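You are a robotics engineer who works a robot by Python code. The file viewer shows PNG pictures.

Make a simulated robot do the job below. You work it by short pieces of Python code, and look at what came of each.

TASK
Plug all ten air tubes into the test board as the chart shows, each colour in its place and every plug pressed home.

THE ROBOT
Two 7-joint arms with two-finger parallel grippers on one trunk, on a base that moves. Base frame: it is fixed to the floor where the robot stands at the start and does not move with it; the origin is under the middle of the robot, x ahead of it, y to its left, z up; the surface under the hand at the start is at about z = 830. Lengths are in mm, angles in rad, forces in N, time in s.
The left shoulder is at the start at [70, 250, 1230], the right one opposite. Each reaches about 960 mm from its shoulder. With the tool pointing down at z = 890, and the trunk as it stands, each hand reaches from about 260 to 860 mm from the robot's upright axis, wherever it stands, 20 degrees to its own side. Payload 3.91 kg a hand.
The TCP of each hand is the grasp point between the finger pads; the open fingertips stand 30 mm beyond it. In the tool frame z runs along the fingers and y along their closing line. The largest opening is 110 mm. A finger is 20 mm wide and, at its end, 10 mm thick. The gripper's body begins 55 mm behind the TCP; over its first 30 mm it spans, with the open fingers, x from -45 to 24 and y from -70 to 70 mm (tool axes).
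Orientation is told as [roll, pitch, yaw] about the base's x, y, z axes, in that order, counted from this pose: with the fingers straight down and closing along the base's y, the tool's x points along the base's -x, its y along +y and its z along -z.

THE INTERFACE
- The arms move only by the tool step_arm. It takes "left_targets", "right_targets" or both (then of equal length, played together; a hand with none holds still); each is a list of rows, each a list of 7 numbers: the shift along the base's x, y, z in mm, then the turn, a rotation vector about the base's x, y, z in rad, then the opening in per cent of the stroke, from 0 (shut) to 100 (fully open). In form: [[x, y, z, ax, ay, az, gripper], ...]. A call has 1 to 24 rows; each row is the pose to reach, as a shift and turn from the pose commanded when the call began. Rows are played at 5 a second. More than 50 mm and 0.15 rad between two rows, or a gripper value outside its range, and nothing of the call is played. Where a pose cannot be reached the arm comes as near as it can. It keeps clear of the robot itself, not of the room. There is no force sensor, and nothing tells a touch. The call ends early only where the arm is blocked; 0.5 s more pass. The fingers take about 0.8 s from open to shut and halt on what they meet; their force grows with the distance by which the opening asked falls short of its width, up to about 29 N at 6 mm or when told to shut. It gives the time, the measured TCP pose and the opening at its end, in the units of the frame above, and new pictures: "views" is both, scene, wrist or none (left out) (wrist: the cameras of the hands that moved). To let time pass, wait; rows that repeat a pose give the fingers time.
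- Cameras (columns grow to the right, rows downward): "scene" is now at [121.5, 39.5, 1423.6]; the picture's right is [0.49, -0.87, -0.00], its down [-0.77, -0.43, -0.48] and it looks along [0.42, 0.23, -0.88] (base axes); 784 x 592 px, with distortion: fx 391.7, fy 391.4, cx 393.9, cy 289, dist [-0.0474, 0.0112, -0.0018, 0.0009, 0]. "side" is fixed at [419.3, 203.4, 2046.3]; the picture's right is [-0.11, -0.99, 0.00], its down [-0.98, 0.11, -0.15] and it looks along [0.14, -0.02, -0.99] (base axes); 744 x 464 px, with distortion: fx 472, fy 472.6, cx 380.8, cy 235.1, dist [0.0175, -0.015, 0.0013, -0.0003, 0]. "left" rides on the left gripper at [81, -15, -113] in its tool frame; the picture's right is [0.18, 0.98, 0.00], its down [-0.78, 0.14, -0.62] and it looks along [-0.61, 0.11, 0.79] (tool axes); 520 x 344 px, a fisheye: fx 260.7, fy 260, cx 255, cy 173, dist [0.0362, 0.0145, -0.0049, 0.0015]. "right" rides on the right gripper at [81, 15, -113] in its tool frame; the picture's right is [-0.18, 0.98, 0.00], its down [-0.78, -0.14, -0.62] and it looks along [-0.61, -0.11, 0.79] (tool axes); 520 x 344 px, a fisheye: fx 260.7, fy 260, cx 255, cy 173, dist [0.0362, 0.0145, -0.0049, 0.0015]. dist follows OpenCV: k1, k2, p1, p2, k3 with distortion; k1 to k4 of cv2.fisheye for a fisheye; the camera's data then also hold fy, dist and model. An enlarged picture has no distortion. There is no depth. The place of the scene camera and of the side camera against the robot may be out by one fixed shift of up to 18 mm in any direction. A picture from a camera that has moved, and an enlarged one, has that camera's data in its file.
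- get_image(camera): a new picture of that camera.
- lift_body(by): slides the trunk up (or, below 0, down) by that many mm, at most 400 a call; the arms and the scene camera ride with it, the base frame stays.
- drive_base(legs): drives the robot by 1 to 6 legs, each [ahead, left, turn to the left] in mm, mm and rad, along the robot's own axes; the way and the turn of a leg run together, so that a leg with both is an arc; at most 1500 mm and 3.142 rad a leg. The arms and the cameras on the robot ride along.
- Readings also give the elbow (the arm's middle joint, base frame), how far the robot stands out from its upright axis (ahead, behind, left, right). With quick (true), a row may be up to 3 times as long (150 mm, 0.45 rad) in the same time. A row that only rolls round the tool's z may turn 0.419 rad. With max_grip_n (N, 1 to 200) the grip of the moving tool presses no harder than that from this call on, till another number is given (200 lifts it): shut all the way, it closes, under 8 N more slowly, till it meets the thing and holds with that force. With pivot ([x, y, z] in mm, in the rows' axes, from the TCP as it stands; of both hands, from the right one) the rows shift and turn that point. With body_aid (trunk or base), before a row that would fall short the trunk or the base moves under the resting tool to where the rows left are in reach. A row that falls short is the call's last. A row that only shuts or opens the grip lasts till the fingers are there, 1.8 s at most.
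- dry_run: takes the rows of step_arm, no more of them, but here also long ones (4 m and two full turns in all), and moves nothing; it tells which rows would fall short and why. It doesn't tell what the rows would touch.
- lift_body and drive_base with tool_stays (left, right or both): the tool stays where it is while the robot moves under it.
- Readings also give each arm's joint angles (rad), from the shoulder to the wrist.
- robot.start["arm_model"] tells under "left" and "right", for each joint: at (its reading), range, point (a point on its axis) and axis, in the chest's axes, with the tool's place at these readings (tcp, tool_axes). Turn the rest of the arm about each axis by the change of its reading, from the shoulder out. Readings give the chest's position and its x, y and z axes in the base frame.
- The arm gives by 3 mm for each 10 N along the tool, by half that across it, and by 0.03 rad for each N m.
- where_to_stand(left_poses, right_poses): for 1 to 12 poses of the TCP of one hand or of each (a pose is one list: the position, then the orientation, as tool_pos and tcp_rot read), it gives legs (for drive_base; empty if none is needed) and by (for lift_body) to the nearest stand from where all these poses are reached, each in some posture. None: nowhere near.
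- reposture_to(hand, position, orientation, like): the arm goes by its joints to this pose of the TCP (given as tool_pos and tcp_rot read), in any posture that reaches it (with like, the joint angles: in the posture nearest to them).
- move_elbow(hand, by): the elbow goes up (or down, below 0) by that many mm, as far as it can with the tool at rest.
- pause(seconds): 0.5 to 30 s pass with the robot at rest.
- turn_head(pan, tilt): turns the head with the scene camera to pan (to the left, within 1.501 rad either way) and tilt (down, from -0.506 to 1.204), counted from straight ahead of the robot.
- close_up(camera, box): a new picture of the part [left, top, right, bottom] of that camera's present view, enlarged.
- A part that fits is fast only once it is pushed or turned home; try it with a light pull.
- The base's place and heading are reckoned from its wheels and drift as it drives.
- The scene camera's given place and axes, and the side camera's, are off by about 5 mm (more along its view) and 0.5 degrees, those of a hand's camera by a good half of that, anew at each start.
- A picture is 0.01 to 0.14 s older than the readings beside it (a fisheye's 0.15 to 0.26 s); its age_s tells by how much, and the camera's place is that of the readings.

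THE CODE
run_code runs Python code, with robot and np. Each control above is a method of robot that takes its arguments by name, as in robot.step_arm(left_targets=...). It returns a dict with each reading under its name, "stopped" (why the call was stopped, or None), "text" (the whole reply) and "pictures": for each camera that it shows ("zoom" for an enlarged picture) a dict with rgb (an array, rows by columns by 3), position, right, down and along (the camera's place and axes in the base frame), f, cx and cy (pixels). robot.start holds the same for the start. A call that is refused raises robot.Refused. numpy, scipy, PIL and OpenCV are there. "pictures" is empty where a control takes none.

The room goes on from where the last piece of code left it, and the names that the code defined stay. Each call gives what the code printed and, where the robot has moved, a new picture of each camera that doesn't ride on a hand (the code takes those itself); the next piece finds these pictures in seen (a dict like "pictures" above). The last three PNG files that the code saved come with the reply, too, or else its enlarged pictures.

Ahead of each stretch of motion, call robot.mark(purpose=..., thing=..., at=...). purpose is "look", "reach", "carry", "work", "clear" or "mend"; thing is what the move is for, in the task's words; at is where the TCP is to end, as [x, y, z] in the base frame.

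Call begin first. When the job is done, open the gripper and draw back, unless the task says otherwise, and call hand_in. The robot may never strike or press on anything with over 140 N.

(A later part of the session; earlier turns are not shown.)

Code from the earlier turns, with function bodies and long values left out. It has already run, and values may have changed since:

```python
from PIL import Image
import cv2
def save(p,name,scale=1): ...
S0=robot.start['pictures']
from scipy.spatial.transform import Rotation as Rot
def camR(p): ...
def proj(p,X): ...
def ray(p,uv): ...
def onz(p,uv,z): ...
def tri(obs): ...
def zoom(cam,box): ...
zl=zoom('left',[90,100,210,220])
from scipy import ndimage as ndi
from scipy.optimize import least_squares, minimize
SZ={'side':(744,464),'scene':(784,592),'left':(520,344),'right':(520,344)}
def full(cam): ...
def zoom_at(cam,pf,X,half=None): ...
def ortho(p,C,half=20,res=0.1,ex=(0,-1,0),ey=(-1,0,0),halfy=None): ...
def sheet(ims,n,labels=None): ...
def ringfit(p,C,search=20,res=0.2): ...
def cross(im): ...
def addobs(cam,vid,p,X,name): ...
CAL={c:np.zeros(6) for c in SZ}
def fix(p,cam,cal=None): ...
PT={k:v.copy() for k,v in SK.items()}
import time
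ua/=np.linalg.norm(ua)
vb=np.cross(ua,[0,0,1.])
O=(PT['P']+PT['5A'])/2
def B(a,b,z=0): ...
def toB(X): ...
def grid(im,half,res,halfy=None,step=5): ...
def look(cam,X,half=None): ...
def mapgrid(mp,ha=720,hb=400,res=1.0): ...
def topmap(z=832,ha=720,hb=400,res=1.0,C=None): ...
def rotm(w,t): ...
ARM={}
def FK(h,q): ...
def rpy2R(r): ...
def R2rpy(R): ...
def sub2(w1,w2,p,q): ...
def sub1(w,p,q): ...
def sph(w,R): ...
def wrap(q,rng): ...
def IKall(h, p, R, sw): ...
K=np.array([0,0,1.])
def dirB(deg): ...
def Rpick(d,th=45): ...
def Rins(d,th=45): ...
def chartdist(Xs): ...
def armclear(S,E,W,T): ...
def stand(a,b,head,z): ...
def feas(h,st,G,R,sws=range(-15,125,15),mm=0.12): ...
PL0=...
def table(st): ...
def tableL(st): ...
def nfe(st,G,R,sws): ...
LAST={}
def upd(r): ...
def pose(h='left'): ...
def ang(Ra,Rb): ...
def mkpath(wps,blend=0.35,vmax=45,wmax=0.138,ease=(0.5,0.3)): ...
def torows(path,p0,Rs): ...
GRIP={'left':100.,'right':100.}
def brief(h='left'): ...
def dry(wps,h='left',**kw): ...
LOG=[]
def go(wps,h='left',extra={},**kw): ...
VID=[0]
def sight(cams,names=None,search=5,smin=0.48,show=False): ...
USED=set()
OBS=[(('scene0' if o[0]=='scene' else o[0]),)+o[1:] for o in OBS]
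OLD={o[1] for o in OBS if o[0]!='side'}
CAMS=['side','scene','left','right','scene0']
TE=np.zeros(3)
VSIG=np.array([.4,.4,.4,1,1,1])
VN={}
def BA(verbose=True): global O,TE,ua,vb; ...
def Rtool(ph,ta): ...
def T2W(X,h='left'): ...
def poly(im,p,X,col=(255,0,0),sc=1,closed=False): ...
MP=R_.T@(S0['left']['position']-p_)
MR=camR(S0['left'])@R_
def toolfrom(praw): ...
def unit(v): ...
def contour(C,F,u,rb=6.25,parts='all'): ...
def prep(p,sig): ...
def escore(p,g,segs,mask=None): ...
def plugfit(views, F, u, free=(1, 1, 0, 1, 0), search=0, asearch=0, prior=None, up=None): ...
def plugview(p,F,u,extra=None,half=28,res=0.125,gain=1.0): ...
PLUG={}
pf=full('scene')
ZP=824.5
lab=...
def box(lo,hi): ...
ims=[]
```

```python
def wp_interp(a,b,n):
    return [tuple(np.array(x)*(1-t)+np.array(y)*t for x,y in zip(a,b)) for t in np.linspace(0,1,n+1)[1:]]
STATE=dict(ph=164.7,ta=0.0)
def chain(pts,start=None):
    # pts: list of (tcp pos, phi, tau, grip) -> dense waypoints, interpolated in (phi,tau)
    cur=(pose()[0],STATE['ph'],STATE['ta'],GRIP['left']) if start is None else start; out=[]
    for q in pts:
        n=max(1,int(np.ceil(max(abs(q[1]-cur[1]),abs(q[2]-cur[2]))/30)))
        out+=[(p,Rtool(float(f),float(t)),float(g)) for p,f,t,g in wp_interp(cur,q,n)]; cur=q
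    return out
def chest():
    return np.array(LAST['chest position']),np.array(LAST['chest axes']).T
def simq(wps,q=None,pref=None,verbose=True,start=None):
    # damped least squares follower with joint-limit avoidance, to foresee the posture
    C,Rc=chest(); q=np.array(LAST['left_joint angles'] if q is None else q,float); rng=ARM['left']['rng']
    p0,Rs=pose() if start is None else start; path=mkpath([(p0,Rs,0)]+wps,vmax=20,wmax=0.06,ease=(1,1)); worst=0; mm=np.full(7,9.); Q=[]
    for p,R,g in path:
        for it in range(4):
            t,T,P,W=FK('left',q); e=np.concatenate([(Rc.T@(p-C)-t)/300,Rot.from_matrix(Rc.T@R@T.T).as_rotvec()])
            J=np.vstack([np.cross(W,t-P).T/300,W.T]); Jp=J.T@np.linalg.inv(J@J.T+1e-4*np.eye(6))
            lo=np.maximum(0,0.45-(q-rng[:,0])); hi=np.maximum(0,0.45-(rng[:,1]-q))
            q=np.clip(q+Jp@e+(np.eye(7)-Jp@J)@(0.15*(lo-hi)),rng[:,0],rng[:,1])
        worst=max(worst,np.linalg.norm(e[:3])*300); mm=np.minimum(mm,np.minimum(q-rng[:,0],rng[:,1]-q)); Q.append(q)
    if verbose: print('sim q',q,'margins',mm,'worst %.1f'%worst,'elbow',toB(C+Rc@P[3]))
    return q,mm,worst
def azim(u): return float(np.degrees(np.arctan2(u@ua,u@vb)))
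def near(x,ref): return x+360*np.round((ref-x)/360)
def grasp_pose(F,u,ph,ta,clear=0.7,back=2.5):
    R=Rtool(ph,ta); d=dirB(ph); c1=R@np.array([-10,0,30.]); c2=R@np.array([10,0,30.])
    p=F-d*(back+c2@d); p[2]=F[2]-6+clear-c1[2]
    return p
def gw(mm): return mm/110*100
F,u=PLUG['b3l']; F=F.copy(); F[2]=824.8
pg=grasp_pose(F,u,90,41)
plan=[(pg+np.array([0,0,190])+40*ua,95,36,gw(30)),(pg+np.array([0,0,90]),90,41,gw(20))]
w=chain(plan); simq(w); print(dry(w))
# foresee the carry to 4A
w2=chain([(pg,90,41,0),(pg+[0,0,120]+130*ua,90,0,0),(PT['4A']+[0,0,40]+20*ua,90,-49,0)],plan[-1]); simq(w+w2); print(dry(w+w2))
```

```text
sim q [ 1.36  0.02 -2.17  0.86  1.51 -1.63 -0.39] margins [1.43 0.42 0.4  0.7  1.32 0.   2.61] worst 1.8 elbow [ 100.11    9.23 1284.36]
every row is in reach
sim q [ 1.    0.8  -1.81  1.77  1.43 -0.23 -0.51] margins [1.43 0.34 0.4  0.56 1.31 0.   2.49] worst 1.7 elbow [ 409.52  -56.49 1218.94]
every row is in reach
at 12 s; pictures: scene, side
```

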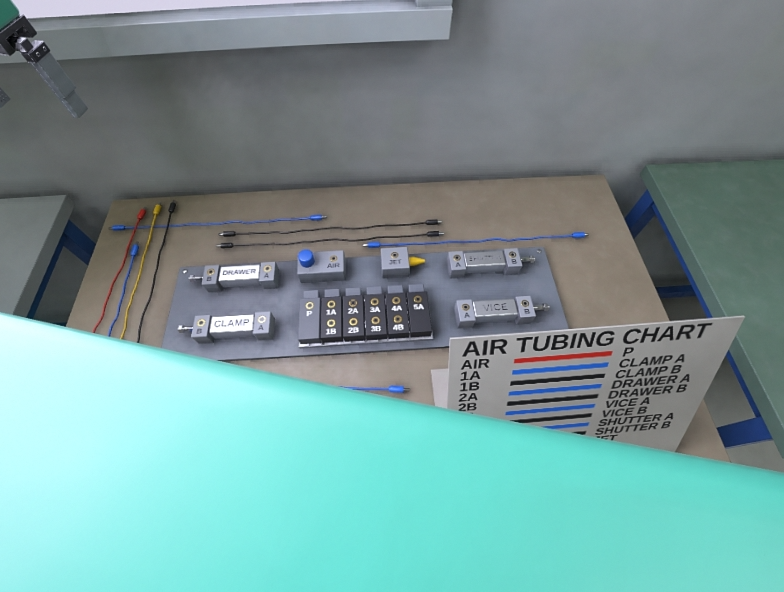

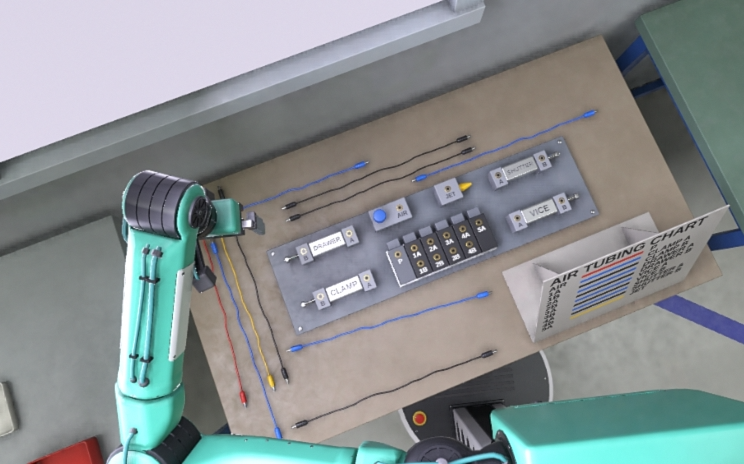

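```python
pa=fix(seen['side'],'side'); pb=fix(seen['scene'],'scene')
X,e=tri([(pa,(482,23)),(pb,(450,40))]); print('sill',toB(X),e)
SILL=toB(X)
def run(pts,**kw):
    ok=go(chain(pts),**kw)
    if ok: STATE['ph'],STATE['ta']=pts[-1][1],pts[-1][2]
    return ok
if SILL[1]>300:
    robot.mark(purpose='reach',thing='left plug of the far right blue tube',at=list(map(float,pg)))
    run(plan)
    o=sight(['left'],search=8)
```

```text
sill [-181.05  324.27 1199.59] [0.5907158922480492, 0.5907158922480584]
err [-0.97 -0.16 -0.2 ] [ 4.44  4.32 -1.51]
t 16.2 left [738.8, 41.0, 938.5] [-0.004, 0.721, -1.309] w 19.7 q [1.29, 0.077, -1.963, 0.899, 1.316, -1.74, -0.384] elbow [546.0, 156.6, 1259.6] chest [96.5, -106.8, 1378.5]
left 11 mean off [-0.74 -0.01] sd [0.18 0.5 ]
at 16 s; pictures: scene, side, 378_zoom.png, 379_zoom.png, 380_zoom.png
```

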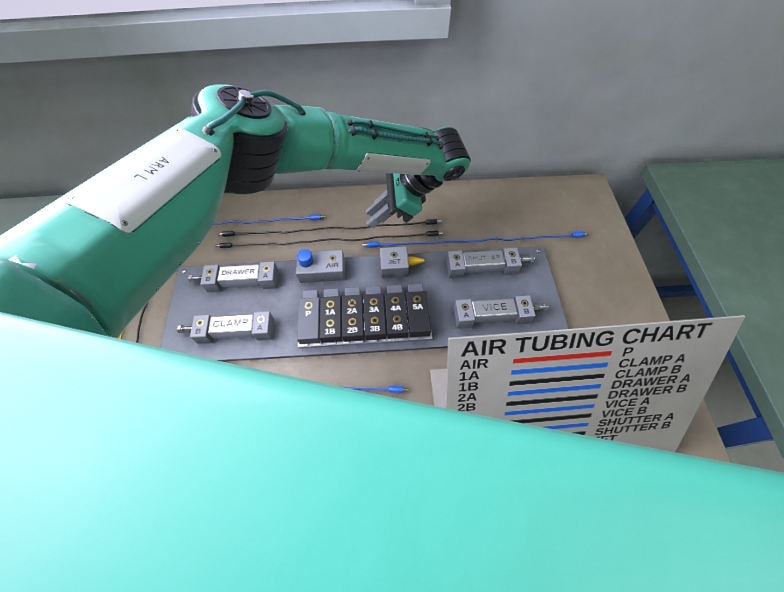

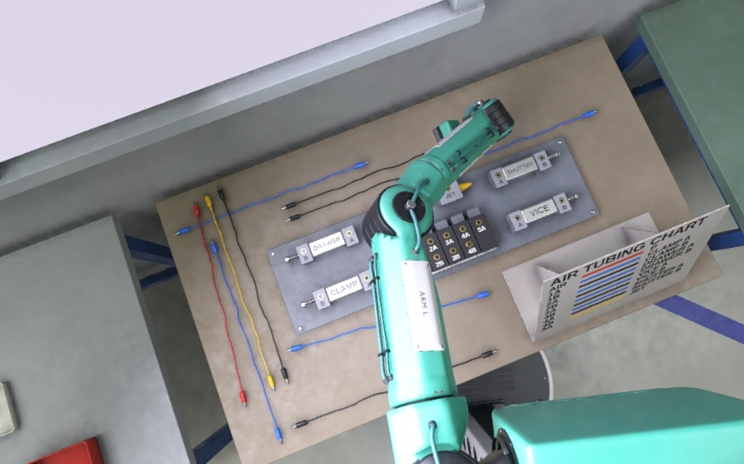

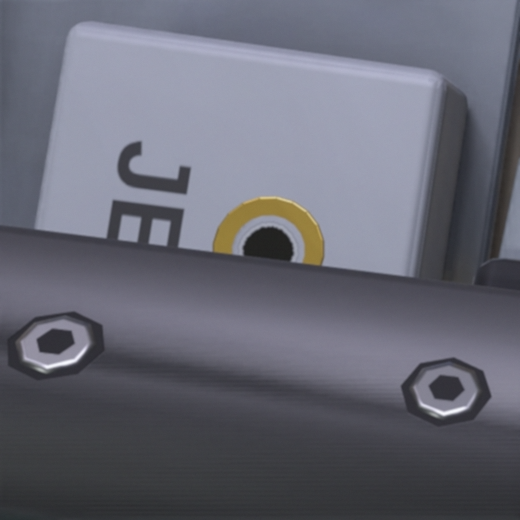

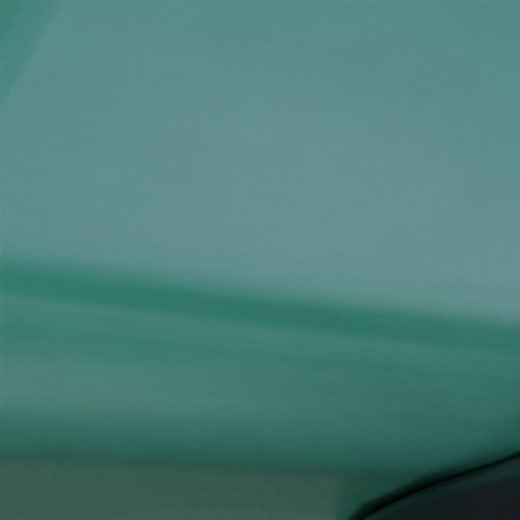

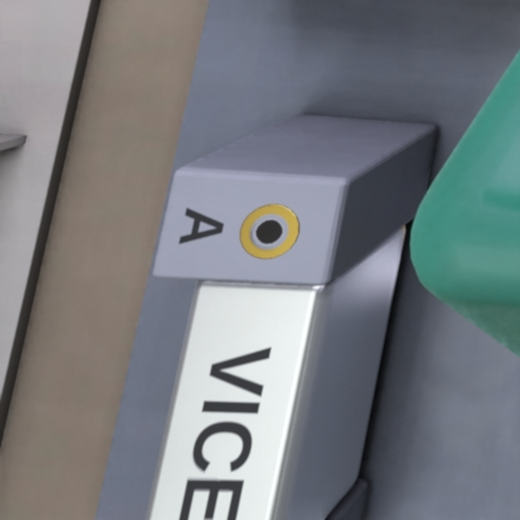

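```python
t0=time.time(); BA(2); print(time.time()-t0)
praw=full('left'); tp,tR=toolfrom(praw); print(tp-pose()[0],Rot.from_matrix(tR@pose()[1].T).as_rotvec()*1000)
def padlines(wd,tp,tR): return [np.array([[10,s*wd/2,-5],[10,s*wd/2,30],[-10,s*wd/2,30],[-10,s*wd/2,-5]])@tR.T+tp for s in (1,-1)]
p=look('left',T2W([0,0,25]),half=43); im=cv2.resize(p['rgb'],None,fx=1.6,fy=1.6,interpolation=cv2.INTER_CUBIC)
for l in padlines(19.7,tp,tR): poly(im,p,l,sc=1.6)
PF1=p
Image.fromarray(im).save('f.png'); save(praw,'l.png',2)
F,u=PLUG['b3l']; pw=look('left',F,half=43); F1,u1,s=plugfit([pw],F*[1,1,0]+[0,0,PT['P'][2]-38],u*[1,1,0],search=4); print(toB(F1),azim(u1),s)
Image.fromarray(plugview(pw,F1,u1,res=0.07)).save('p.png')
```

```text
rms 0.29868285794110944 worst [('v4right', 'JET', 0.9), ('v6scene', 'VIA', 0.8), ('v5side', 'JET', 0.8)] TE [0.48 0.   0.98]
side [ 3.45  4.89  8.46 -1.54 -0.57 -4.88] [2.04 2.95 2.59 2.45 1.4  2.1 ]
scene [ 7.4   7.74  2.74  5.55  1.48 -0.97] [1.47 1.32 2.24 1.62 1.68 2.08]
left [-0.57 -1.21 -2.13 -2.76  2.03 -0.76] [1.16 1.01 1.97 1.05 1.34 1.87]
P [536.2  144.16 862.46] [0.96 1.04 1.95] span 220.316183012037
v0left [ 0.14 -0.05  0.16  0.18 -0.13 -0.4 ]
v3left [-0.21 -0.07 -0.01 -0.1   0.32  0.39]
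v8left [ 0.04  0.06 -0.07 -0.41 -0.11 -0.53]
v9left [ 0.    0.03 -0.11  0.16  0.04  0.49]
0.7726602554321289
[0.71 0.27 0.22] [-0.31  0.89  2.13]
[-12.35 168.84 824.46] 92.3707769212218 0.48357786054637536
at 16 s; pictures: f.png, l.png, p.png
```

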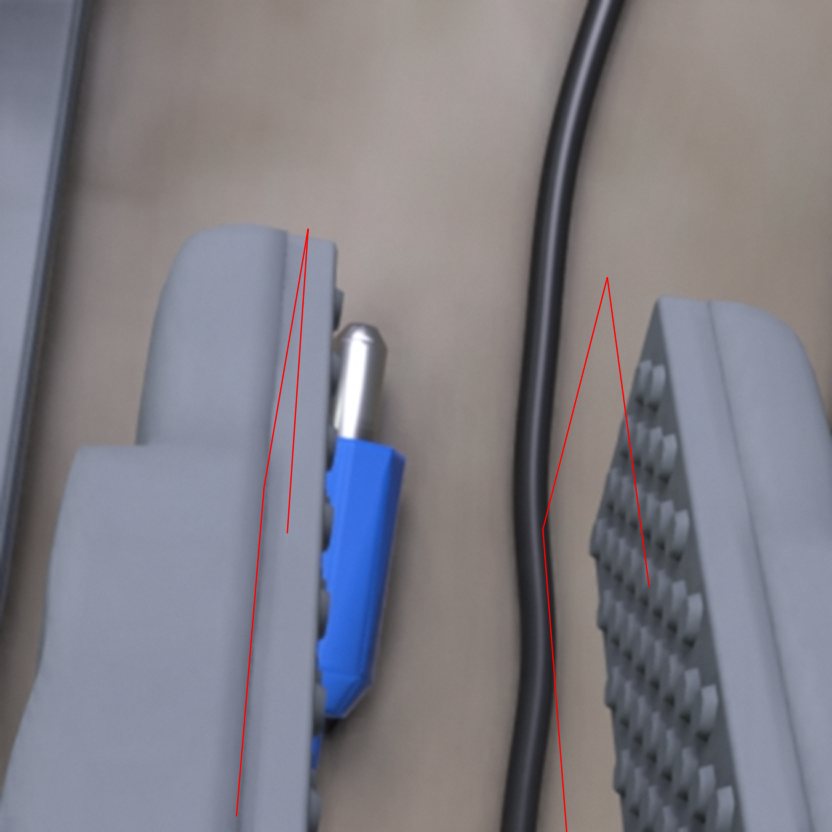

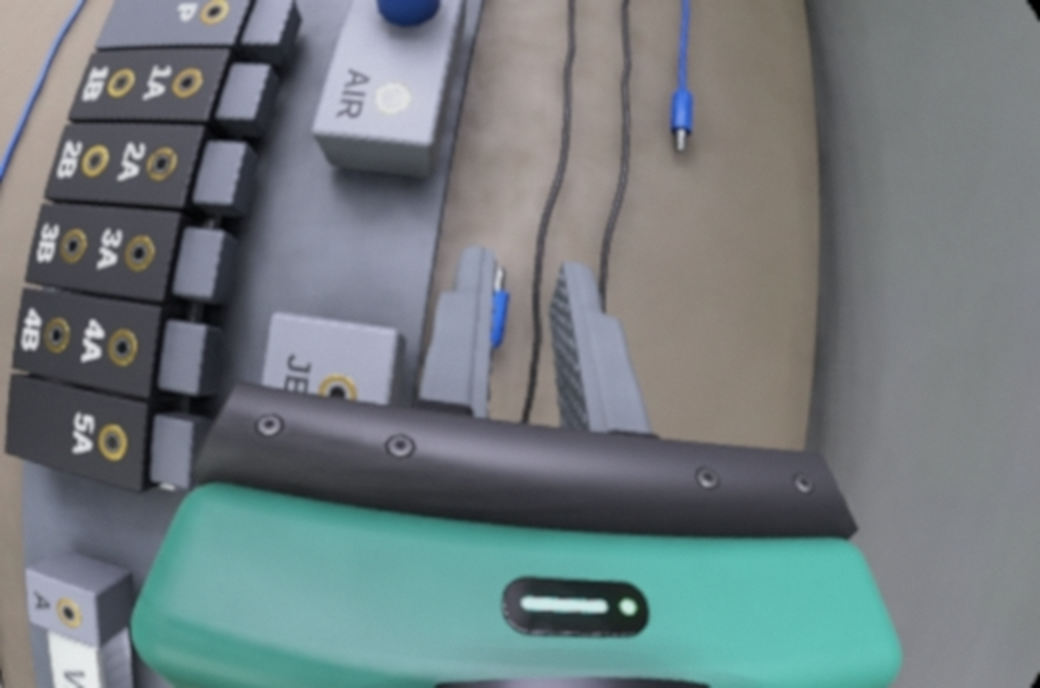

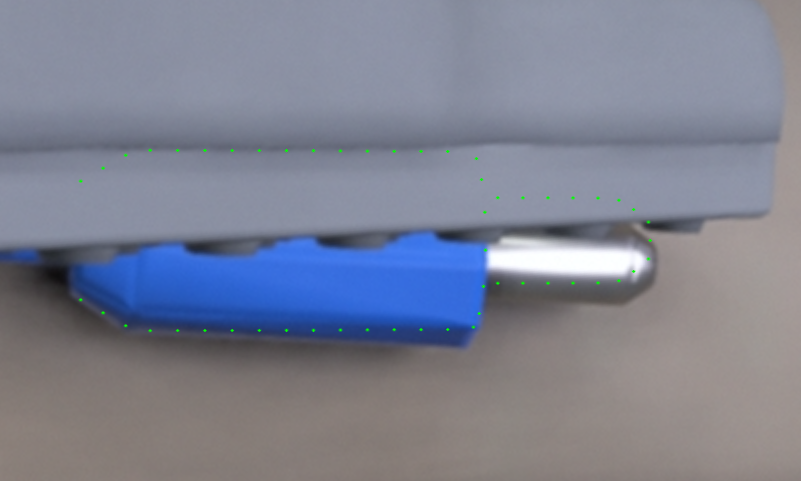

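```python
def camdir(p,uv): return camR(p)@ray(p,uv)
pads=[(camdir(PF1,(np.array([660,297])+.5)/1.6-.5),1,1,19.7),(camdir(PF1,(np.array([591,548])+.5)/1.6-.5),-1,1,19.7),(camdir(PF1,(np.array([336,242])+.5)/1.6-.5),1,-1,19.7),
      (camdir(zl,(391,99)),1,-1,110.1),(camdir(zl,(393,194)),-1,-1,110.1)]
MS=[(MP,MR)]
tp_,tR_=pose(); MS.append((tR_.T@(praw['position']-tp_),camR(praw)@tR_)); print(MS[-1][0],Rot.from_matrix(MS[1][1]@MS[0][1].T).as_rotvec()*1000)
def meanmount():
    return np.mean([m[0] for m in MS],0),Rot.from_matrix([m[1] for m in MS]).mean().as_matrix()
mp,mr=meanmount(); Rc=Rot.from_rotvec(CAL['left'][3:]/1000).as_matrix()@mr; c0=mp+mr.T@CAL['left'][:3]
def rs(x):
    r=[]
    for d,sx,sy,w_ in pads:
        q=unit(Rc@(np.array([sx*x[3],sy*(w_/2+x[5]),x[4]])-x[:3])); r+=list((q-d)/0.0012)
    return r+list((x[:3]-c0)/2.5)+[(x[3]-9.5)/0.7,(x[4]-29.8)/0.3,(x[5]-0.7)/0.3]
s=least_squares(rs,[*c0,9.5,30,0.7]); print(c0,s.x,np.sqrt(np.diag(np.linalg.inv(s.jac.T@s.jac))),np.round(s.fun,1))
FP,FR=s.x[:3].copy(),Rc.copy()
print('diff in cam frame',mr@(FP-mp),CAL['left'][:3])
```

```text
[  80.99  -14.61 -113.02] [-0.3   1.04  2.06]
[  83.02  -16.04 -113.88] [  84.03  -19.43 -115.45    9.75   29.82    0.9 ] [0.41 0.1  0.74 0.12 0.3  0.14] [-0.3 -0.9 -0.1  0.8 -4.1 -0.3  0.6  0.   0.  -0.3  0.9  0.1 -0.9  4.   0.2  0.4 -1.4 -0.6  0.4  0.1  0.7]
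diff in cam frame [-3.73 -1.5  -4.35] [-0.57 -1.21 -2.13]
at 16 s; pictures: none, as the robot has not moved
```

```python
def padfit():
    global FP,FR,PADCAL
    mp,mr=meanmount(); Rc=Rot.from_rotvec(CAL['left'][3:]/1000).as_matrix()@mr; c0=mp
    def rs(x):
        r=[]
        for d,sx,sy,w_ in pads:
            q=unit(Rc@(np.array([sx*x[3],sy*(w_/2+(x[5] if sx>0 else x[6])),x[4]])-x[:3])); r+=list((q-d)/0.0012)
        return r+list((x[:3]-c0)/3)+[(x[3]-9.5)/0.7,(x[4]-29.8)/0.3,(x[5]-0.7)/0.3,(x[6]-0.2)/0.4]
    s=least_squares(rs,[*c0,9.5,30,0.7,0.2]); FP,FR=s.x[:3].copy(),Rc.copy(); PADCAL=mr@(FP-mp)
    print('pad',s.x,'maxres',np.abs(s.fun).max(),PADCAL)
padfit()
import inspect
src_extra=True
def BA(verbose=True):
    global TE,ua,vb,O
    names=sorted({o[5] for o in OBS}); views=sorted({o[1] for o in OBS}); nc=len(CAMS)
    ni={n:i for i,n in enumerate(names)}; vi={n:i for i,n in enumerate(views)}
    ci=np.array([CAMS.index(o[0]) for o in OBS]); pi=np.array([ni[o[5]] for o in OBS]); wi=np.array([vi[o[1]] for o in OBS])
    old=np.array([o[1] in OLD for o in OBS])
    P=np.array([o[2] for o in OBS]); RR=np.array([o[3] for o in OBS]); D=np.array([o[4] for o in OBS])
    sig=np.array([{'side':0.0001,'scene':0.00015,'scene0':0.00015,'left':0.0004,'right':0.0003}[o[0]] for o in OBS])
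    nv=len(views); i0=6*nc+3; i1=i0+6*nv
    x0=np.concatenate([np.concatenate([CAL[c] for c in CAMS]),TE,np.concatenate([VN.get(v,np.zeros(6)) for v in views]),np.concatenate([PT[n] for n in names])])
    pri=np.array([[2.5,2.5,3,4,4,4] if c in('left','right') else [15,15,15,9,9,9] for c in CAMS],float)
    vs=np.array([VSIG*(0.02 if 'side' in v else 1) for v in views])
    def res(x):
        C=x[:6*nc].reshape(nc,6); te=x[6*nc:i0]; V=x[i0:i1].reshape(-1,6); X=x[i1:].reshape(-1,3)
        T=C[ci]+V[wi]; Y=X[pi].copy(); Y[old]=Y[old]@rotm(K,te[2]/1000).T+np.array([te[0],te[1],0])
        q=np.einsum('nij,nj->ni',RR,Y-P)-T[:,:3]
        q=Rot.from_rotvec(T[:,3:]/1000).apply(q); q/=np.linalg.norm(q,axis=1)[:,None]
        r=[((q-D)/sig[:,None]).ravel(),(C/pri).ravel(),(V/vs).ravel(),te/10,(C[2,:3]-PADCAL)/np.array([.4,.5,1.])]
        for g in (['P','1A','1B','2A','2B','3A','3B','4A','4B','5A'],['DRA','DRB','CLA','CLB','SHA','SHB','VIA','VIB']):
            zz=np.array([X[ni[k],2] for k in g if k in ni]); r.append((zz-zz.mean())/0.05)
        return np.concatenate(r)
    s=least_squares(res,x0,loss='soft_l1',f_scale=2,max_nfev=30); x=s.x
    for i,c in enumerate(CAMS): CAL[c]=x[6*i:6*i+6]
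    TE=x[6*nc:i0]; X=x[i1:].reshape(-1,3); V=x[i0:i1].reshape(-1,6)
    for v,y in zip(views,V): VN[v]=y
    sd_=np.sqrt(np.diag(np.linalg.pinv(s.jac.T@s.jac)))
    for n in names: PT[n]=X[ni[n]]
    ua=(PT['P']-PT['5A']); ua[2]=0; ua/=np.linalg.norm(ua); vb=np.cross(ua,K); O=(PT['P']+PT['5A'])/2; O[2]=0
    r=res(x)[:3*len(OBS)].reshape(-1,3)
    if verbose:
        print('rms',np.sqrt((r**2).sum(1).mean()/2),'worst',[(OBS[i][1],OBS[i][5],round(float(np.linalg.norm(r[i])),1)) for i in np.argsort(-np.linalg.norm(r,axis=1))[:3]],'TE',TE)
        for i,c in enumerate(CAMS[:3]): print(c,CAL[c],sd_[6*i:6*i+6])
        print('P',PT['P'],sd_[i1+3*ni['P']:][:3],'span',np.linalg.norm(PT['P']-PT['5A']))
        if verbose>1:
            for v in sorted([v for v in views if 'left' in v],key=lambda v:int(v[1:-4]))[-8:]: print(v,VN[v])
BA(2); padfit(); BA(1)
```

```text
pad [  83.68  -19.42 -114.87    9.7    29.82    0.86    0.66] maxres 4.218348895179784 [-3.79 -1.59 -3.68]
rms 0.299462001585205 worst [('v4right', 'JET', 1.0), ('v0left', 'CLB', 0.9), ('v3left', 'DRA', 0.8)] TE [ 0.69 -0.24  1.3 ]
side [ 5.66  5.97  9.9  -1.28 -0.25 -5.73] [1.72 2.88 1.51 2.44 1.4  1.86]
scene [ 7.75  8.62  2.39  5.43  1.35 -1.71] [1.29 1.25 1.28 1.62 1.65 1.9 ]
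left [-3.36 -1.51 -4.04 -2.87  1.81 -1.59] [0.44 0.45 0.87 1.02 1.27 1.64]
P [534.4  142.71 865.  ] [0.54 0.55 0.98] span 219.4984397177215
v0left [ 0.2  -0.01  0.13  0.22  0.03 -0.2 ]
v3left [-0.25 -0.12  0.08 -0.11  0.22  0.41]
v8left [ 0.25 -0.11 -0.07 -0.74 -0.23 -0.95]
v9left [ 0.11  0.26 -0.26  0.42  0.09  0.59]
pad [  83.64  -19.47 -114.88    9.7    29.82    0.86    0.65] maxres 4.336053056048251 [-3.84 -1.56 -3.68]
rms 0.29963548615655294 worst [('v4right', 'JET', 1.0), ('v0left', 'CLB', 0.9), ('v3left', 'DRA', 0.8)] TE [ 0.7  -0.25  1.3 ]
side [ 5.72  5.96  9.9  -1.27 -0.24 -5.78] [1.72 2.88 1.51 2.44 1.4  1.86]
scene [ 7.76  8.64  2.38  5.43  1.33 -1.76] [1.29 1.25 1.28 1.62 1.65 1.9 ]
left [-3.41 -1.49 -4.06 -2.89  1.82 -1.64] [0.44 0.45 0.88 1.02 1.27 1.64]
P [534.38 142.68 865.02] [0.54 0.55 0.98] span 219.49146236956824
at 16 s; pictures: none, as the robot has not moved
```

```python
def toolcam(p):  # camera dict expressed in the finger (tool) frame
    q=dict(p); q['position']=FP; q['right'],q['down'],q['along']=FR; return q
ims=[]
for pp,w_ in ((zl,110.1),(PF1,19.7)):
    im=cv2.resize(pp['rgb'],None,fx=1.5,fy=1.5,interpolation=cv2.INTER_CUBIC); im=np.clip(im*(2 if w_>50 else 1.2),0,255).astype(np.uint8)
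    for s in (1,-1): poly(im,toolcam(pp),[[9.7,s*(w_/2+.86),-25],[9.7,s*(w_/2+.86),29.8],[-9.7,s*(w_/2+.86),29.8],[-9.7,s*(w_/2+.86),-25]],sc=1.5)
    ims.append(im); print(pp['f'],pp['cx'],pp['cy'],camR(pp)@camR(S0['left'] if w_>50 else praw).T)
Image.fromarray(np.hstack(ims)).save('f.png')
```

```text
922.2 680.5 315.2 [[ 1. -0.  0.]
 [ 0.  1.  0.]
 [-0. -0.  1.]]
1540.8 253.5 438.7 [[ 1.  0.  0.]
 [-0.  1.  0.]
 [-0. -0.  1.]]
at 16 s; pictures: f.png
```

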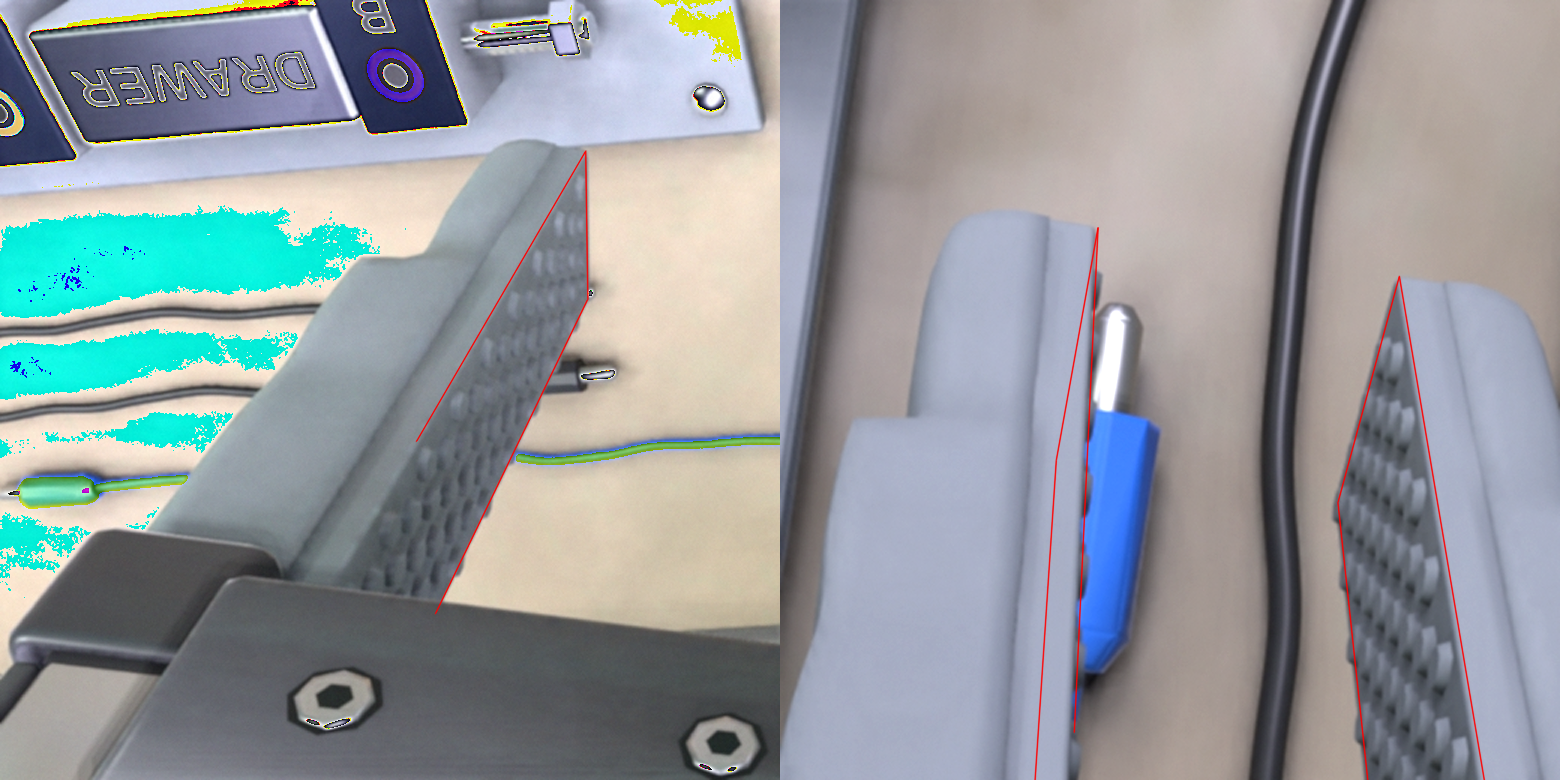

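```python
pads[1]=(camdir(PF1,(np.array([558,503])+.5)/1.5-.5),-1,1,19.7); pads[4]=(camdir(zl,(np.array([588,300])+.5)/1.5-.5),-1,-1,110.1)
def padfit():
    global FP,FR,PADCAL
    mp,mr=meanmount(); Rc=Rot.from_rotvec(CAL['left'][3:]/1000).as_matrix()@mr; c0=mp
    def rs(x):
        r=[]
        for d,sx,sy,w_ in pads:
            q=unit(Rc@(np.array([sx*x[3],sy*(w_/2+x[5]),x[4]])-x[:3])); r+=list((q-d)/0.0012)
        return r+list((x[:3]-c0)/3)+[(x[3]-9.7)/0.5,(x[4]-29.8)/0.3,(x[5]-0.7)/0.3]
    s=least_squares(rs,[*c0,9.5,30,0.7]); FP,FR=s.x[:3].copy(),Rc.copy(); PADCAL=mr@(FP-mp)
    print('pad',s.x,'maxres',np.abs(s.fun).max(),PADCAL)
padfit(); BA(0)
CUR=[None]; VC={c:np.zeros(6) for c in SZ}
def hidden_by_hand(X,tp,tR,wd):
    # is world point X hidden from the hand camera by the hand?
    X=(np.atleast_2d(X)-tp)@tR; d=X-FP; out=np.zeros(len(X),bool)
    bx=[((-24,-60,-115),(24,60,-54))]
    for s in (1,-1):
        for (y1,z0,z1) in ((10.5,5,30.3),(16,-55,8)):
            ys=sorted([s*(wd/2-0.1),s*(wd/2+y1)]); bx.append(((-10.3,ys[0],z0),(10.3,ys[1],z1)))
    for lo,hi in bx:
        t1=(np.array(lo)-FP)/d; t2=(np.array(hi)-FP)/d; a=np.minimum(t1,t2).max(1); b=np.maximum(t1,t2).min(1)
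        out|=(a<b)&(a<0.985)&(b>0)
    return out
def vis(cam='left',names=None,search=4,add=True,quiet=False):
    praw=full(cam); pf=fix(praw,cam); VID[0]+=1; ob=[]
    if cam=='left':
        tR=camR(pf).T@FR; tp=pf['position']-tR@FP
        MS.append((pose()[1].T@(praw['position']-pose()[0]),camR(praw)@pose()[1]))
    cand=[]
    for k in (names or PT):
        if k in USED: continue
        v=PT[k]-pf['position']; d=np.linalg.norm(v); uv=proj(pf,PT[k])[0]; W,H=SZ[cam]
        if -v[2]/d<0.2 or not(15<uv[0]<W-15 and 15<uv[1]<H-15) or (camR(pf)@v)[2]<0.45*d: continue
        if cam=='left' and hidden_by_hand(PT[k]+np.array([[6,0,0],[-6,0,0],[0,6,0],[0,-6,0]]),tp,tR,LAST['left_gripper_width']).any(): continue
        cand.append((d,k))
    for d,k in sorted(cand)[:14]:
        zz=zoom_at(cam,pf,PT[k],half=None if cam!='left' else 43)
        if zz is None: continue
        pz=fix(zz,cam); X,s=ringfit(pz,PT[k],search=search)
        if s>0.47:
            R=camR(zz); ob.append((k,R@ray(zz,proj(pz,X)[0]),d))
            if add: OBS.append((cam,'v%d%s'%(VID[0],cam),np.array(zz['position'],float),R,ob[-1][1],k))
    R=camR(praw); P=np.array(praw['position'],float)
    def res(x):
        T=CAL[cam]+x; r=[x/(VSIG*1.5)]
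        for k,dd,d in ob: r.append((unit(Rot.from_rotvec(T[3:]/1000).apply(R@(PT[k]-P)-T[:3]))-dd)/np.hypot(0.0004,0.08/d))
        return np.concatenate(r)
    s=least_squares(res,np.zeros(6),loss='soft_l1',f_scale=2); VC[cam]=s.x
    pf=fix(praw,cam,CAL[cam]+s.x)
    if not quiet: print(cam,'rings',[o[0] for o in ob],'corr',s.x,'rms %.2f'%(np.sqrt((s.fun[6:]**2).sum()/max(1,2*len(ob)))))
    if cam=='left':
        tR=camR(pf).T@FR; tp=pf['position']-tR@FP; CUR[0]=(tp,tR)
        if not quiet: print(' visual-reading',tp-pose()[0],Rot.from_matrix(tR@pose()[1].T).as_rotvec()*1000)
    return pf
def look(cam,X,half=None):
    c=CAL[cam]+VC[cam]; pf=fix(full(cam),cam,c); zz=zoom_at(cam,pf,X,half)
    if zz is None: return None
    q=fix(zz,cam,c)
    if cam=='left':
        tR=camR(q).T@FR; q['hand']=(q['position']-tR@FP,tR,LAST['left_gripper_width'])
    return q
def cur(): return CUR[0] if CUR[0] is not None else pose()
def go(wps,h='left',extra={},**kw):
    p0,Rs=cur(); path=mkpath([(p0,Rs,GRIP[h])]+wps,**kw)
    nc=(len(path)+23)//24; per=(len(path)+nc-1)//nc
    for i in range(0,len(path),per):
        seg=path[i:i+per]; q0=LAST[h+'_joint angles']
        r=upd(robot.step_arm(**{h+'_targets':torows(seg,p0,Rs)},**extra)); GRIP[h]=seg[-1][2]
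        LOG.append((h,q0,seg,dict(LAST))); CUR[0]=None; VC['left']=np.zeros(6); VC['scene']=np.zeros(6)
        p0,Rs=seg[-1][:2]; e=np.linalg.norm(pose(h)[0]-p0)
        if r.get('stopped') or e>8: print('short by',e,r['text'][:600]); brief(h); return False
    print('err',pose(h)[0]-p0,Rot.from_matrix(pose(h)[1]@Rs.T).as_rotvec()*1000); brief(h); return True
def escore(p,g,segs):
    X=np.vstack(segs); uv=proj(p,X); ns=[];i=0
    for s in segs:
        t=np.gradient(uv[i:i+len(s)],axis=0); i+=len(s); ns.append(np.stack([-t[:,1],t[:,0]],1)/(np.linalg.norm(t,axis=1)[:,None]+1e-9))
    n=np.vstack(ns); co=[uv[:,1],uv[:,0]]
    v=np.stack([ndi.map_coordinates(g[0][...,k],co,order=1)*n[:,0]+ndi.map_coordinates(g[1][...,k],co,order=1)*n[:,1] for k in range(3)],1)
    v=np.linalg.norm(v,axis=1); v=v/(v+6)
    if 'hand' in p: v=np.where(hidden_by_hand(X,*p['hand']),0.4,v)
    return v.mean()
def ztab(): return PT['P'][2]-44.0
vis(); vis('scene')
F,u=PLUG['b3l']; F0=B(-12,168.5,ztab()+6); vs=[look('left',F0,43),look('scene',F0)]
F1,u1,s=plugfit(vs,F0,ua,search=3); print(toB(F1),azim(u1),s)
Image.fromarray(np.hstack([plugview(p,F1,u1,res=0.08) for p in vs])).save('p.png')
pg=grasp_pose(F1,u1,azim(u1),41)
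run([(pg+[0,0,18],azim(u1),41,gw(20))])
vis(); pw=look('left',F1,43); F2,u2,s=plugfit([pw],F1,u1); print(toB(F2),azim(u2),s); F3,u3,s=plugfit([pw,vs[1]],F2,u2,free=(1,1,1,1,0)); print(toB(F3),azim(u3),s)
Image.fromarray(plugview(pw,F2,u2,res=0.06,extra=padlines(LAST['left_gripper_width']+1.6,*cur()))).save('p2.png')
```

```text
pad [  83.92  -19.5  -115.25    9.79   29.82    0.92] maxres 1.4780367245874075 [-3.82 -1.55 -4.13]
left rings ['AIR', '4A', '3A', '5A', '2A', '1A', '4B', '3B', '2B', '1B', 'VIA'] corr [ 0.11  0.21 -0.24  0.49  0.14  0.72] rms 0.22
 visual-reading [ 0.93 -0.05  0.64] [-0.75  0.23  1.88]
scene rings ['3B', '4B', '2B', '1B', '3A', '4A', '2A', '5A', 'VIA', '1A', 'P', 'CLA', 'VIB', 'JET'] corr [ 0.01  0.01  0.04 -0.02  0.02  0.13] rms 0.15
[-12.04 167.98 827.3 ] 92.93857038048219 0.5524663107468355
err [-0.46  0.12  0.8 ] [-0.08 -1.62  1.3 ]
t 17.1 left [737.1, 40.9, 870.0] [0.002, 0.715, -1.252] w 19.7 q [1.168, -0.024, -2.0, 0.639, 1.314, -1.639, -0.435] elbow [524.2, 117.4, 1216.8] chest [96.1, -106.6, 1378.2]
left rings ['3A', '2A'] corr [-0.83  0.34 -1.11 -0.18  1.5   0.65] rms 0.21
 visual-reading [-1.34 -0.22  1.45] [-0.12  2.85 -0.13]
[-11.87 169.31 827.3 ] 89.46726684494197 0.642673195872648
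[-11.79 169.32 827.03] 89.62640643238895 0.6285821918067913
at 17 s; pictures: scene, side, p.png, p2.png
```

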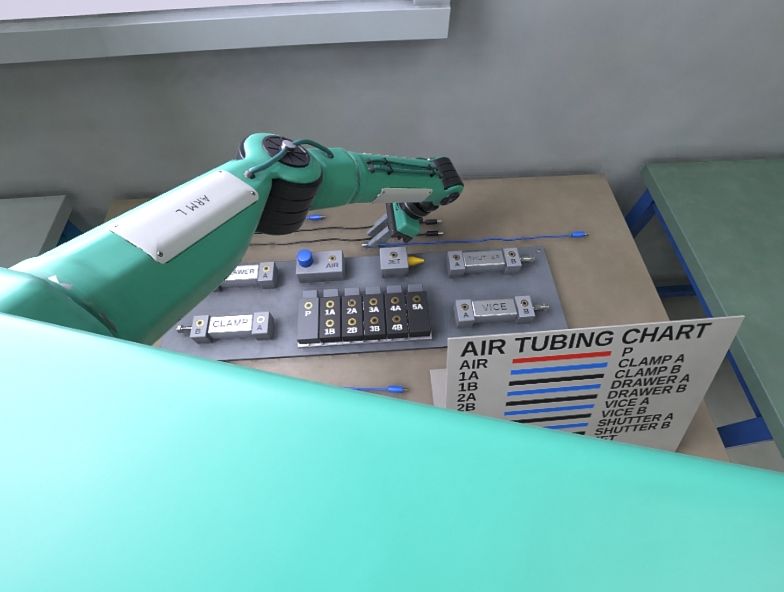

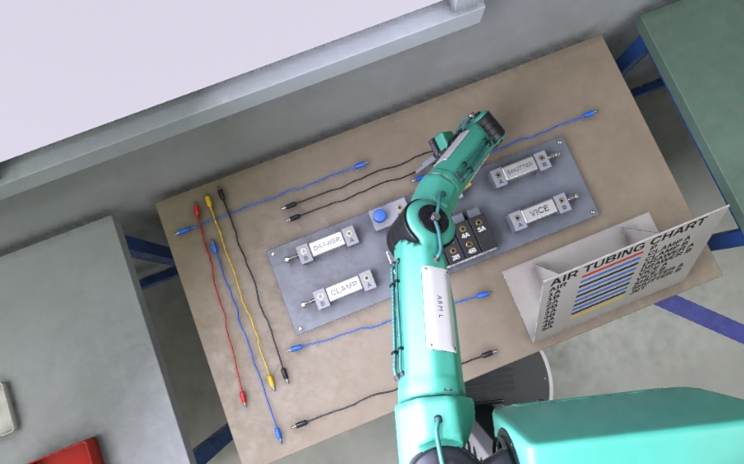

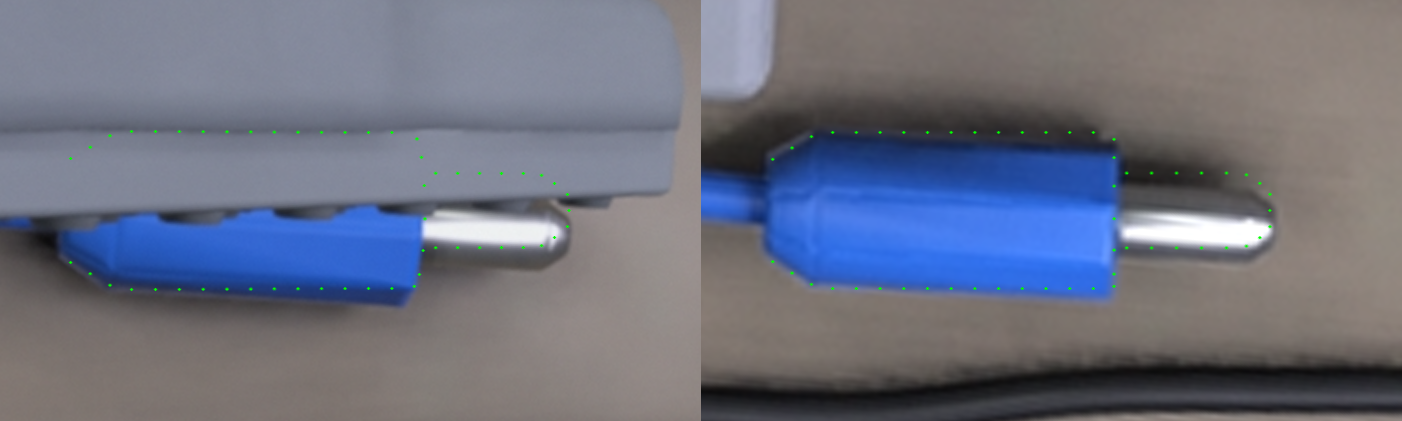

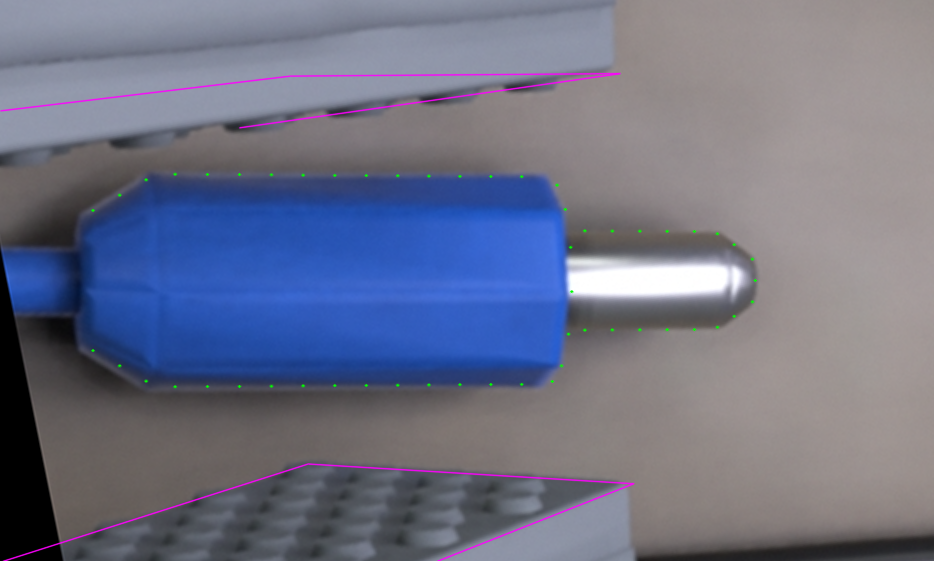

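```python
def escore(p,g,segs):
    X=np.vstack(segs); uv=proj(p,X); ns=[];i=0;wt=[]
    for j,s in enumerate(segs):
        t=np.gradient(uv[i:i+len(s)],axis=0); i+=len(s); ns.append(np.stack([-t[:,1],t[:,0]],1)/(np.linalg.norm(t,axis=1)[:,None]+1e-9)); wt+=[g[2] if j in(2,3) else 1]*len(s)
    n=np.vstack(ns); co=[uv[:,1],uv[:,0]]
    v=np.stack([ndi.map_coordinates(g[0][...,k],co,order=1)*n[:,0]+ndi.map_coordinates(g[1][...,k],co,order=1)*n[:,1] for k in range(3)],1)
    v=np.linalg.norm(v,axis=1); v=v/(v+6)
    if 'hand' in p: v=np.where(hidden_by_hand(X,*p['hand']),0.4,v)
    return np.average(v,weights=wt)
def prep(p,sig):
    im=p['rgb'].astype(np.float32); wh=np.maximum(0,im.min(2,keepdims=True)-np.percentile(im.min(2),60)-10); im=im-0.85*wh
    im=np.sqrt(im+4)*12; im=cv2.GaussianBlur(im,(0,0),sig)
    return cv2.Sobel(im,cv2.CV_32F,1,0)*sig/8,cv2.Sobel(im,cv2.CV_32F,0,1)*sig/8,0.4
def grip(g,n=1,**kw):
    r=upd(robot.step_arm(left_targets=[[0,0,0,0,0,0,float(g)]]*n,**kw)); GRIP['left']=float(g); CUR[0]=None; VC['left']=np.zeros(6); brief()
Fp,up_=F2.copy(),u2.copy(); ph=azim(up_)
pg=grasp_pose(Fp,up_,ph,41)
run([(pg,ph,41,gw(20))],vmax=10)
vis(); print('corner above table',(cur()[0]+cur()[1]@[-10,0,30])[2]-ztab(), 'target err',cur()[0]-pg)
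pw=look('left',Fp,43); F2,u2,s=plugfit([pw],Fp,up_); print(toB(F2),azim(u2),s)
ps=look('scene',Fp); im=cv2.resize(ps['rgb'],None,fx=1.3,fy=1.3)
for l in padlines(20,*cur()): poly(im,ps,l,sc=1.3)
Image.fromarray(im).save('s.png')
Image.fromarray(plugview(pw,F2,u2,res=0.06,extra=padlines(LAST['left_gripper_width']+1.6,*cur()))).save('p2.png')
```

```text
err [ 1.03  0.11 -1.  ] [-4.83 -3.61 -2.77]
t 18.3 left [738.1, 40.9, 850.2] [0.003, 0.71, -1.316] w 19.7 q [1.131, -0.051, -2.016, 0.581, 1.278, -1.587, -0.496] elbow [518.0, 108.0, 1201.1] chest [95.9, -106.1, 1378.2]
left rings ['2A'] corr [-0.99  0.06 -1.73 -0.51  1.73  0.49] rms 0.29
 visual-reading [ 0.71 -0.65  1.18] [-1.97  2.41  0.16]
corner above table 0.7966150371292997 target err [ 1.74 -0.55  0.18]
[-12.54 171.1  827.3 ] 88.57394880746577 0.6628791543846553
at 18 s; pictures: scene, side, s.png, p2.png
```

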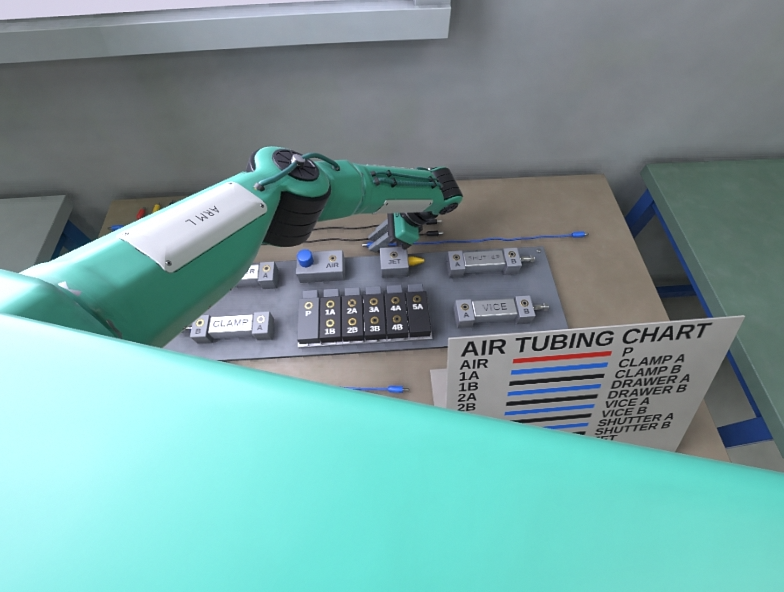

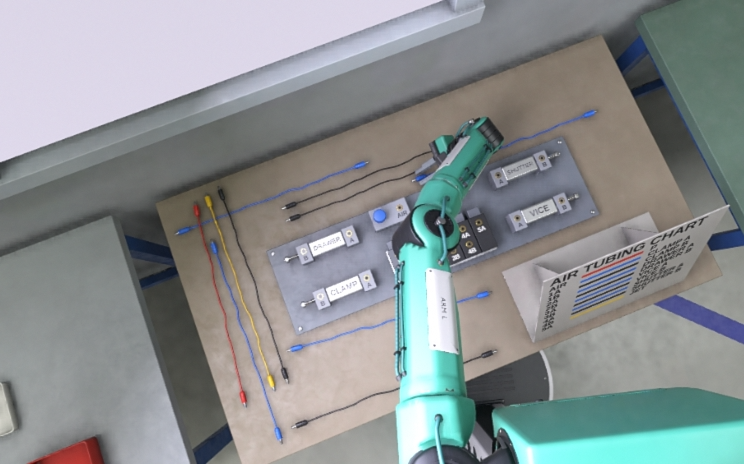

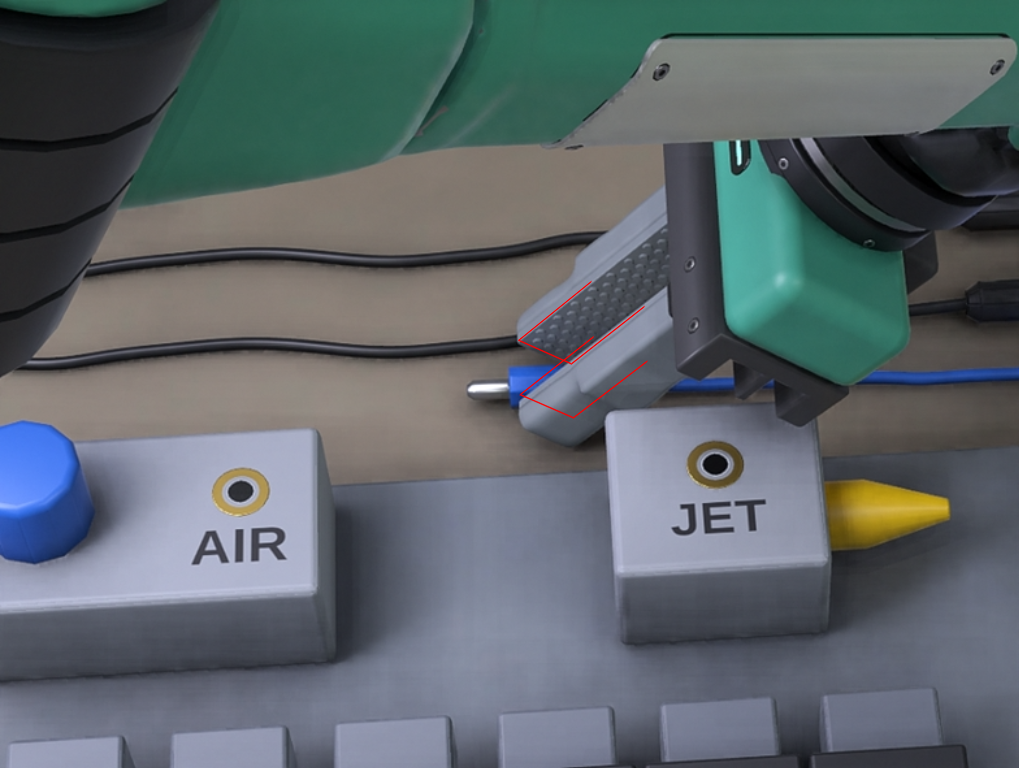

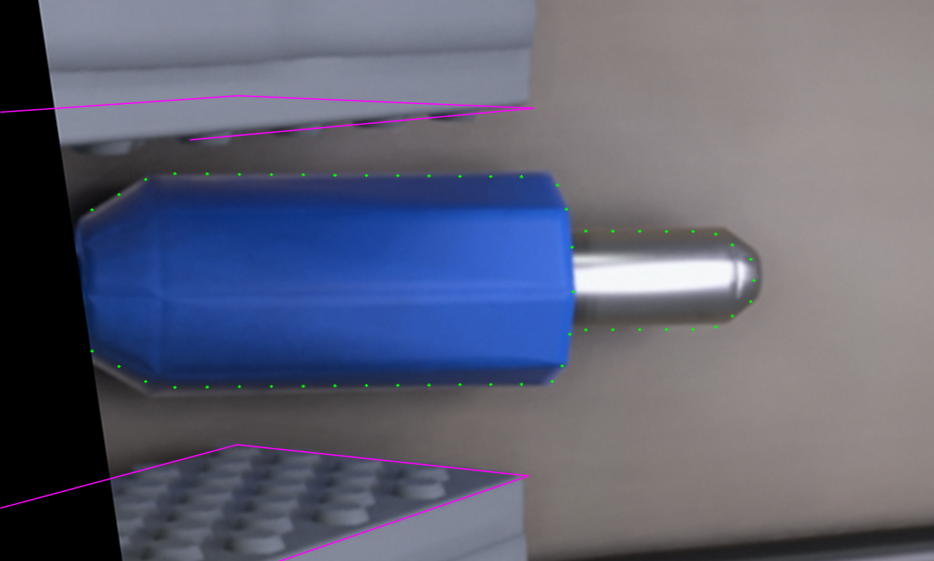

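```python
for m in MS: print(m[0],Rot.from_matrix(m[1]@MS[0][1].T).as_rotvec()*1000)
tp,tR=cur(); Ft=tR.T@(F2-tp); ut=tR.T@u2; print('expected in hand',Ft,ut)
robot.mark(purpose='reach',thing='left plug of the far right blue tube',at=list(map(float,pg)))
grip(0)
def handview(X=(4,0,33)):
    pf=full('left'); q=toolcam(pf); zz=zoom_at('left',q,np.array(X,float),43); q=toolcam(zz); q['hand']=(np.zeros(3),np.eye(3),11.0); return q
Ft[1]=0; ut[1]=0; ut=unit(ut); UPT=np.array([ut[2],0,-ut[0]])
hv=handview(); Fh,uh,s=plugfit([hv],Ft,ut,up=UPT); print(Fh,uh*100,s)
Image.fromarray(plugview(hv,Fh,uh,res=0.06,extra=padlines(LAST['left_gripper_width']+1.6,np.zeros(3),np.eye(3)))).save('p2.png')
```

```text
[  80.8   -15.53 -112.87] [0. 0. 0.]
[  80.99  -14.61 -113.02] [-0.3   1.04  2.06]
[  80.99  -14.61 -113.02] [-0.3   1.04  2.06]
[  81.53  -15.52 -112.67] [-1.13  1.69 -0.16]
[  80.24  -13.37 -112.65] [1.21 1.83 0.53]
expected in hand [ 7.14  0.19 37.84] [0.76 0.01 0.65]
t 18.8 left [738.3, 40.7, 849.8] [0.001, 0.712, -1.318] w 11.6 q [1.129, -0.054, -2.016, 0.574, 1.278, -1.587, -0.499] elbow [519.1, 109.2, 1200.6] chest [96.0, -106.1, 1378.2]
[ 6.96 -0.7  37.69] [75.92 -1.21 65.08] 0.5121372802572675
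at 19 s; pictures: scene, side, p2.png
```

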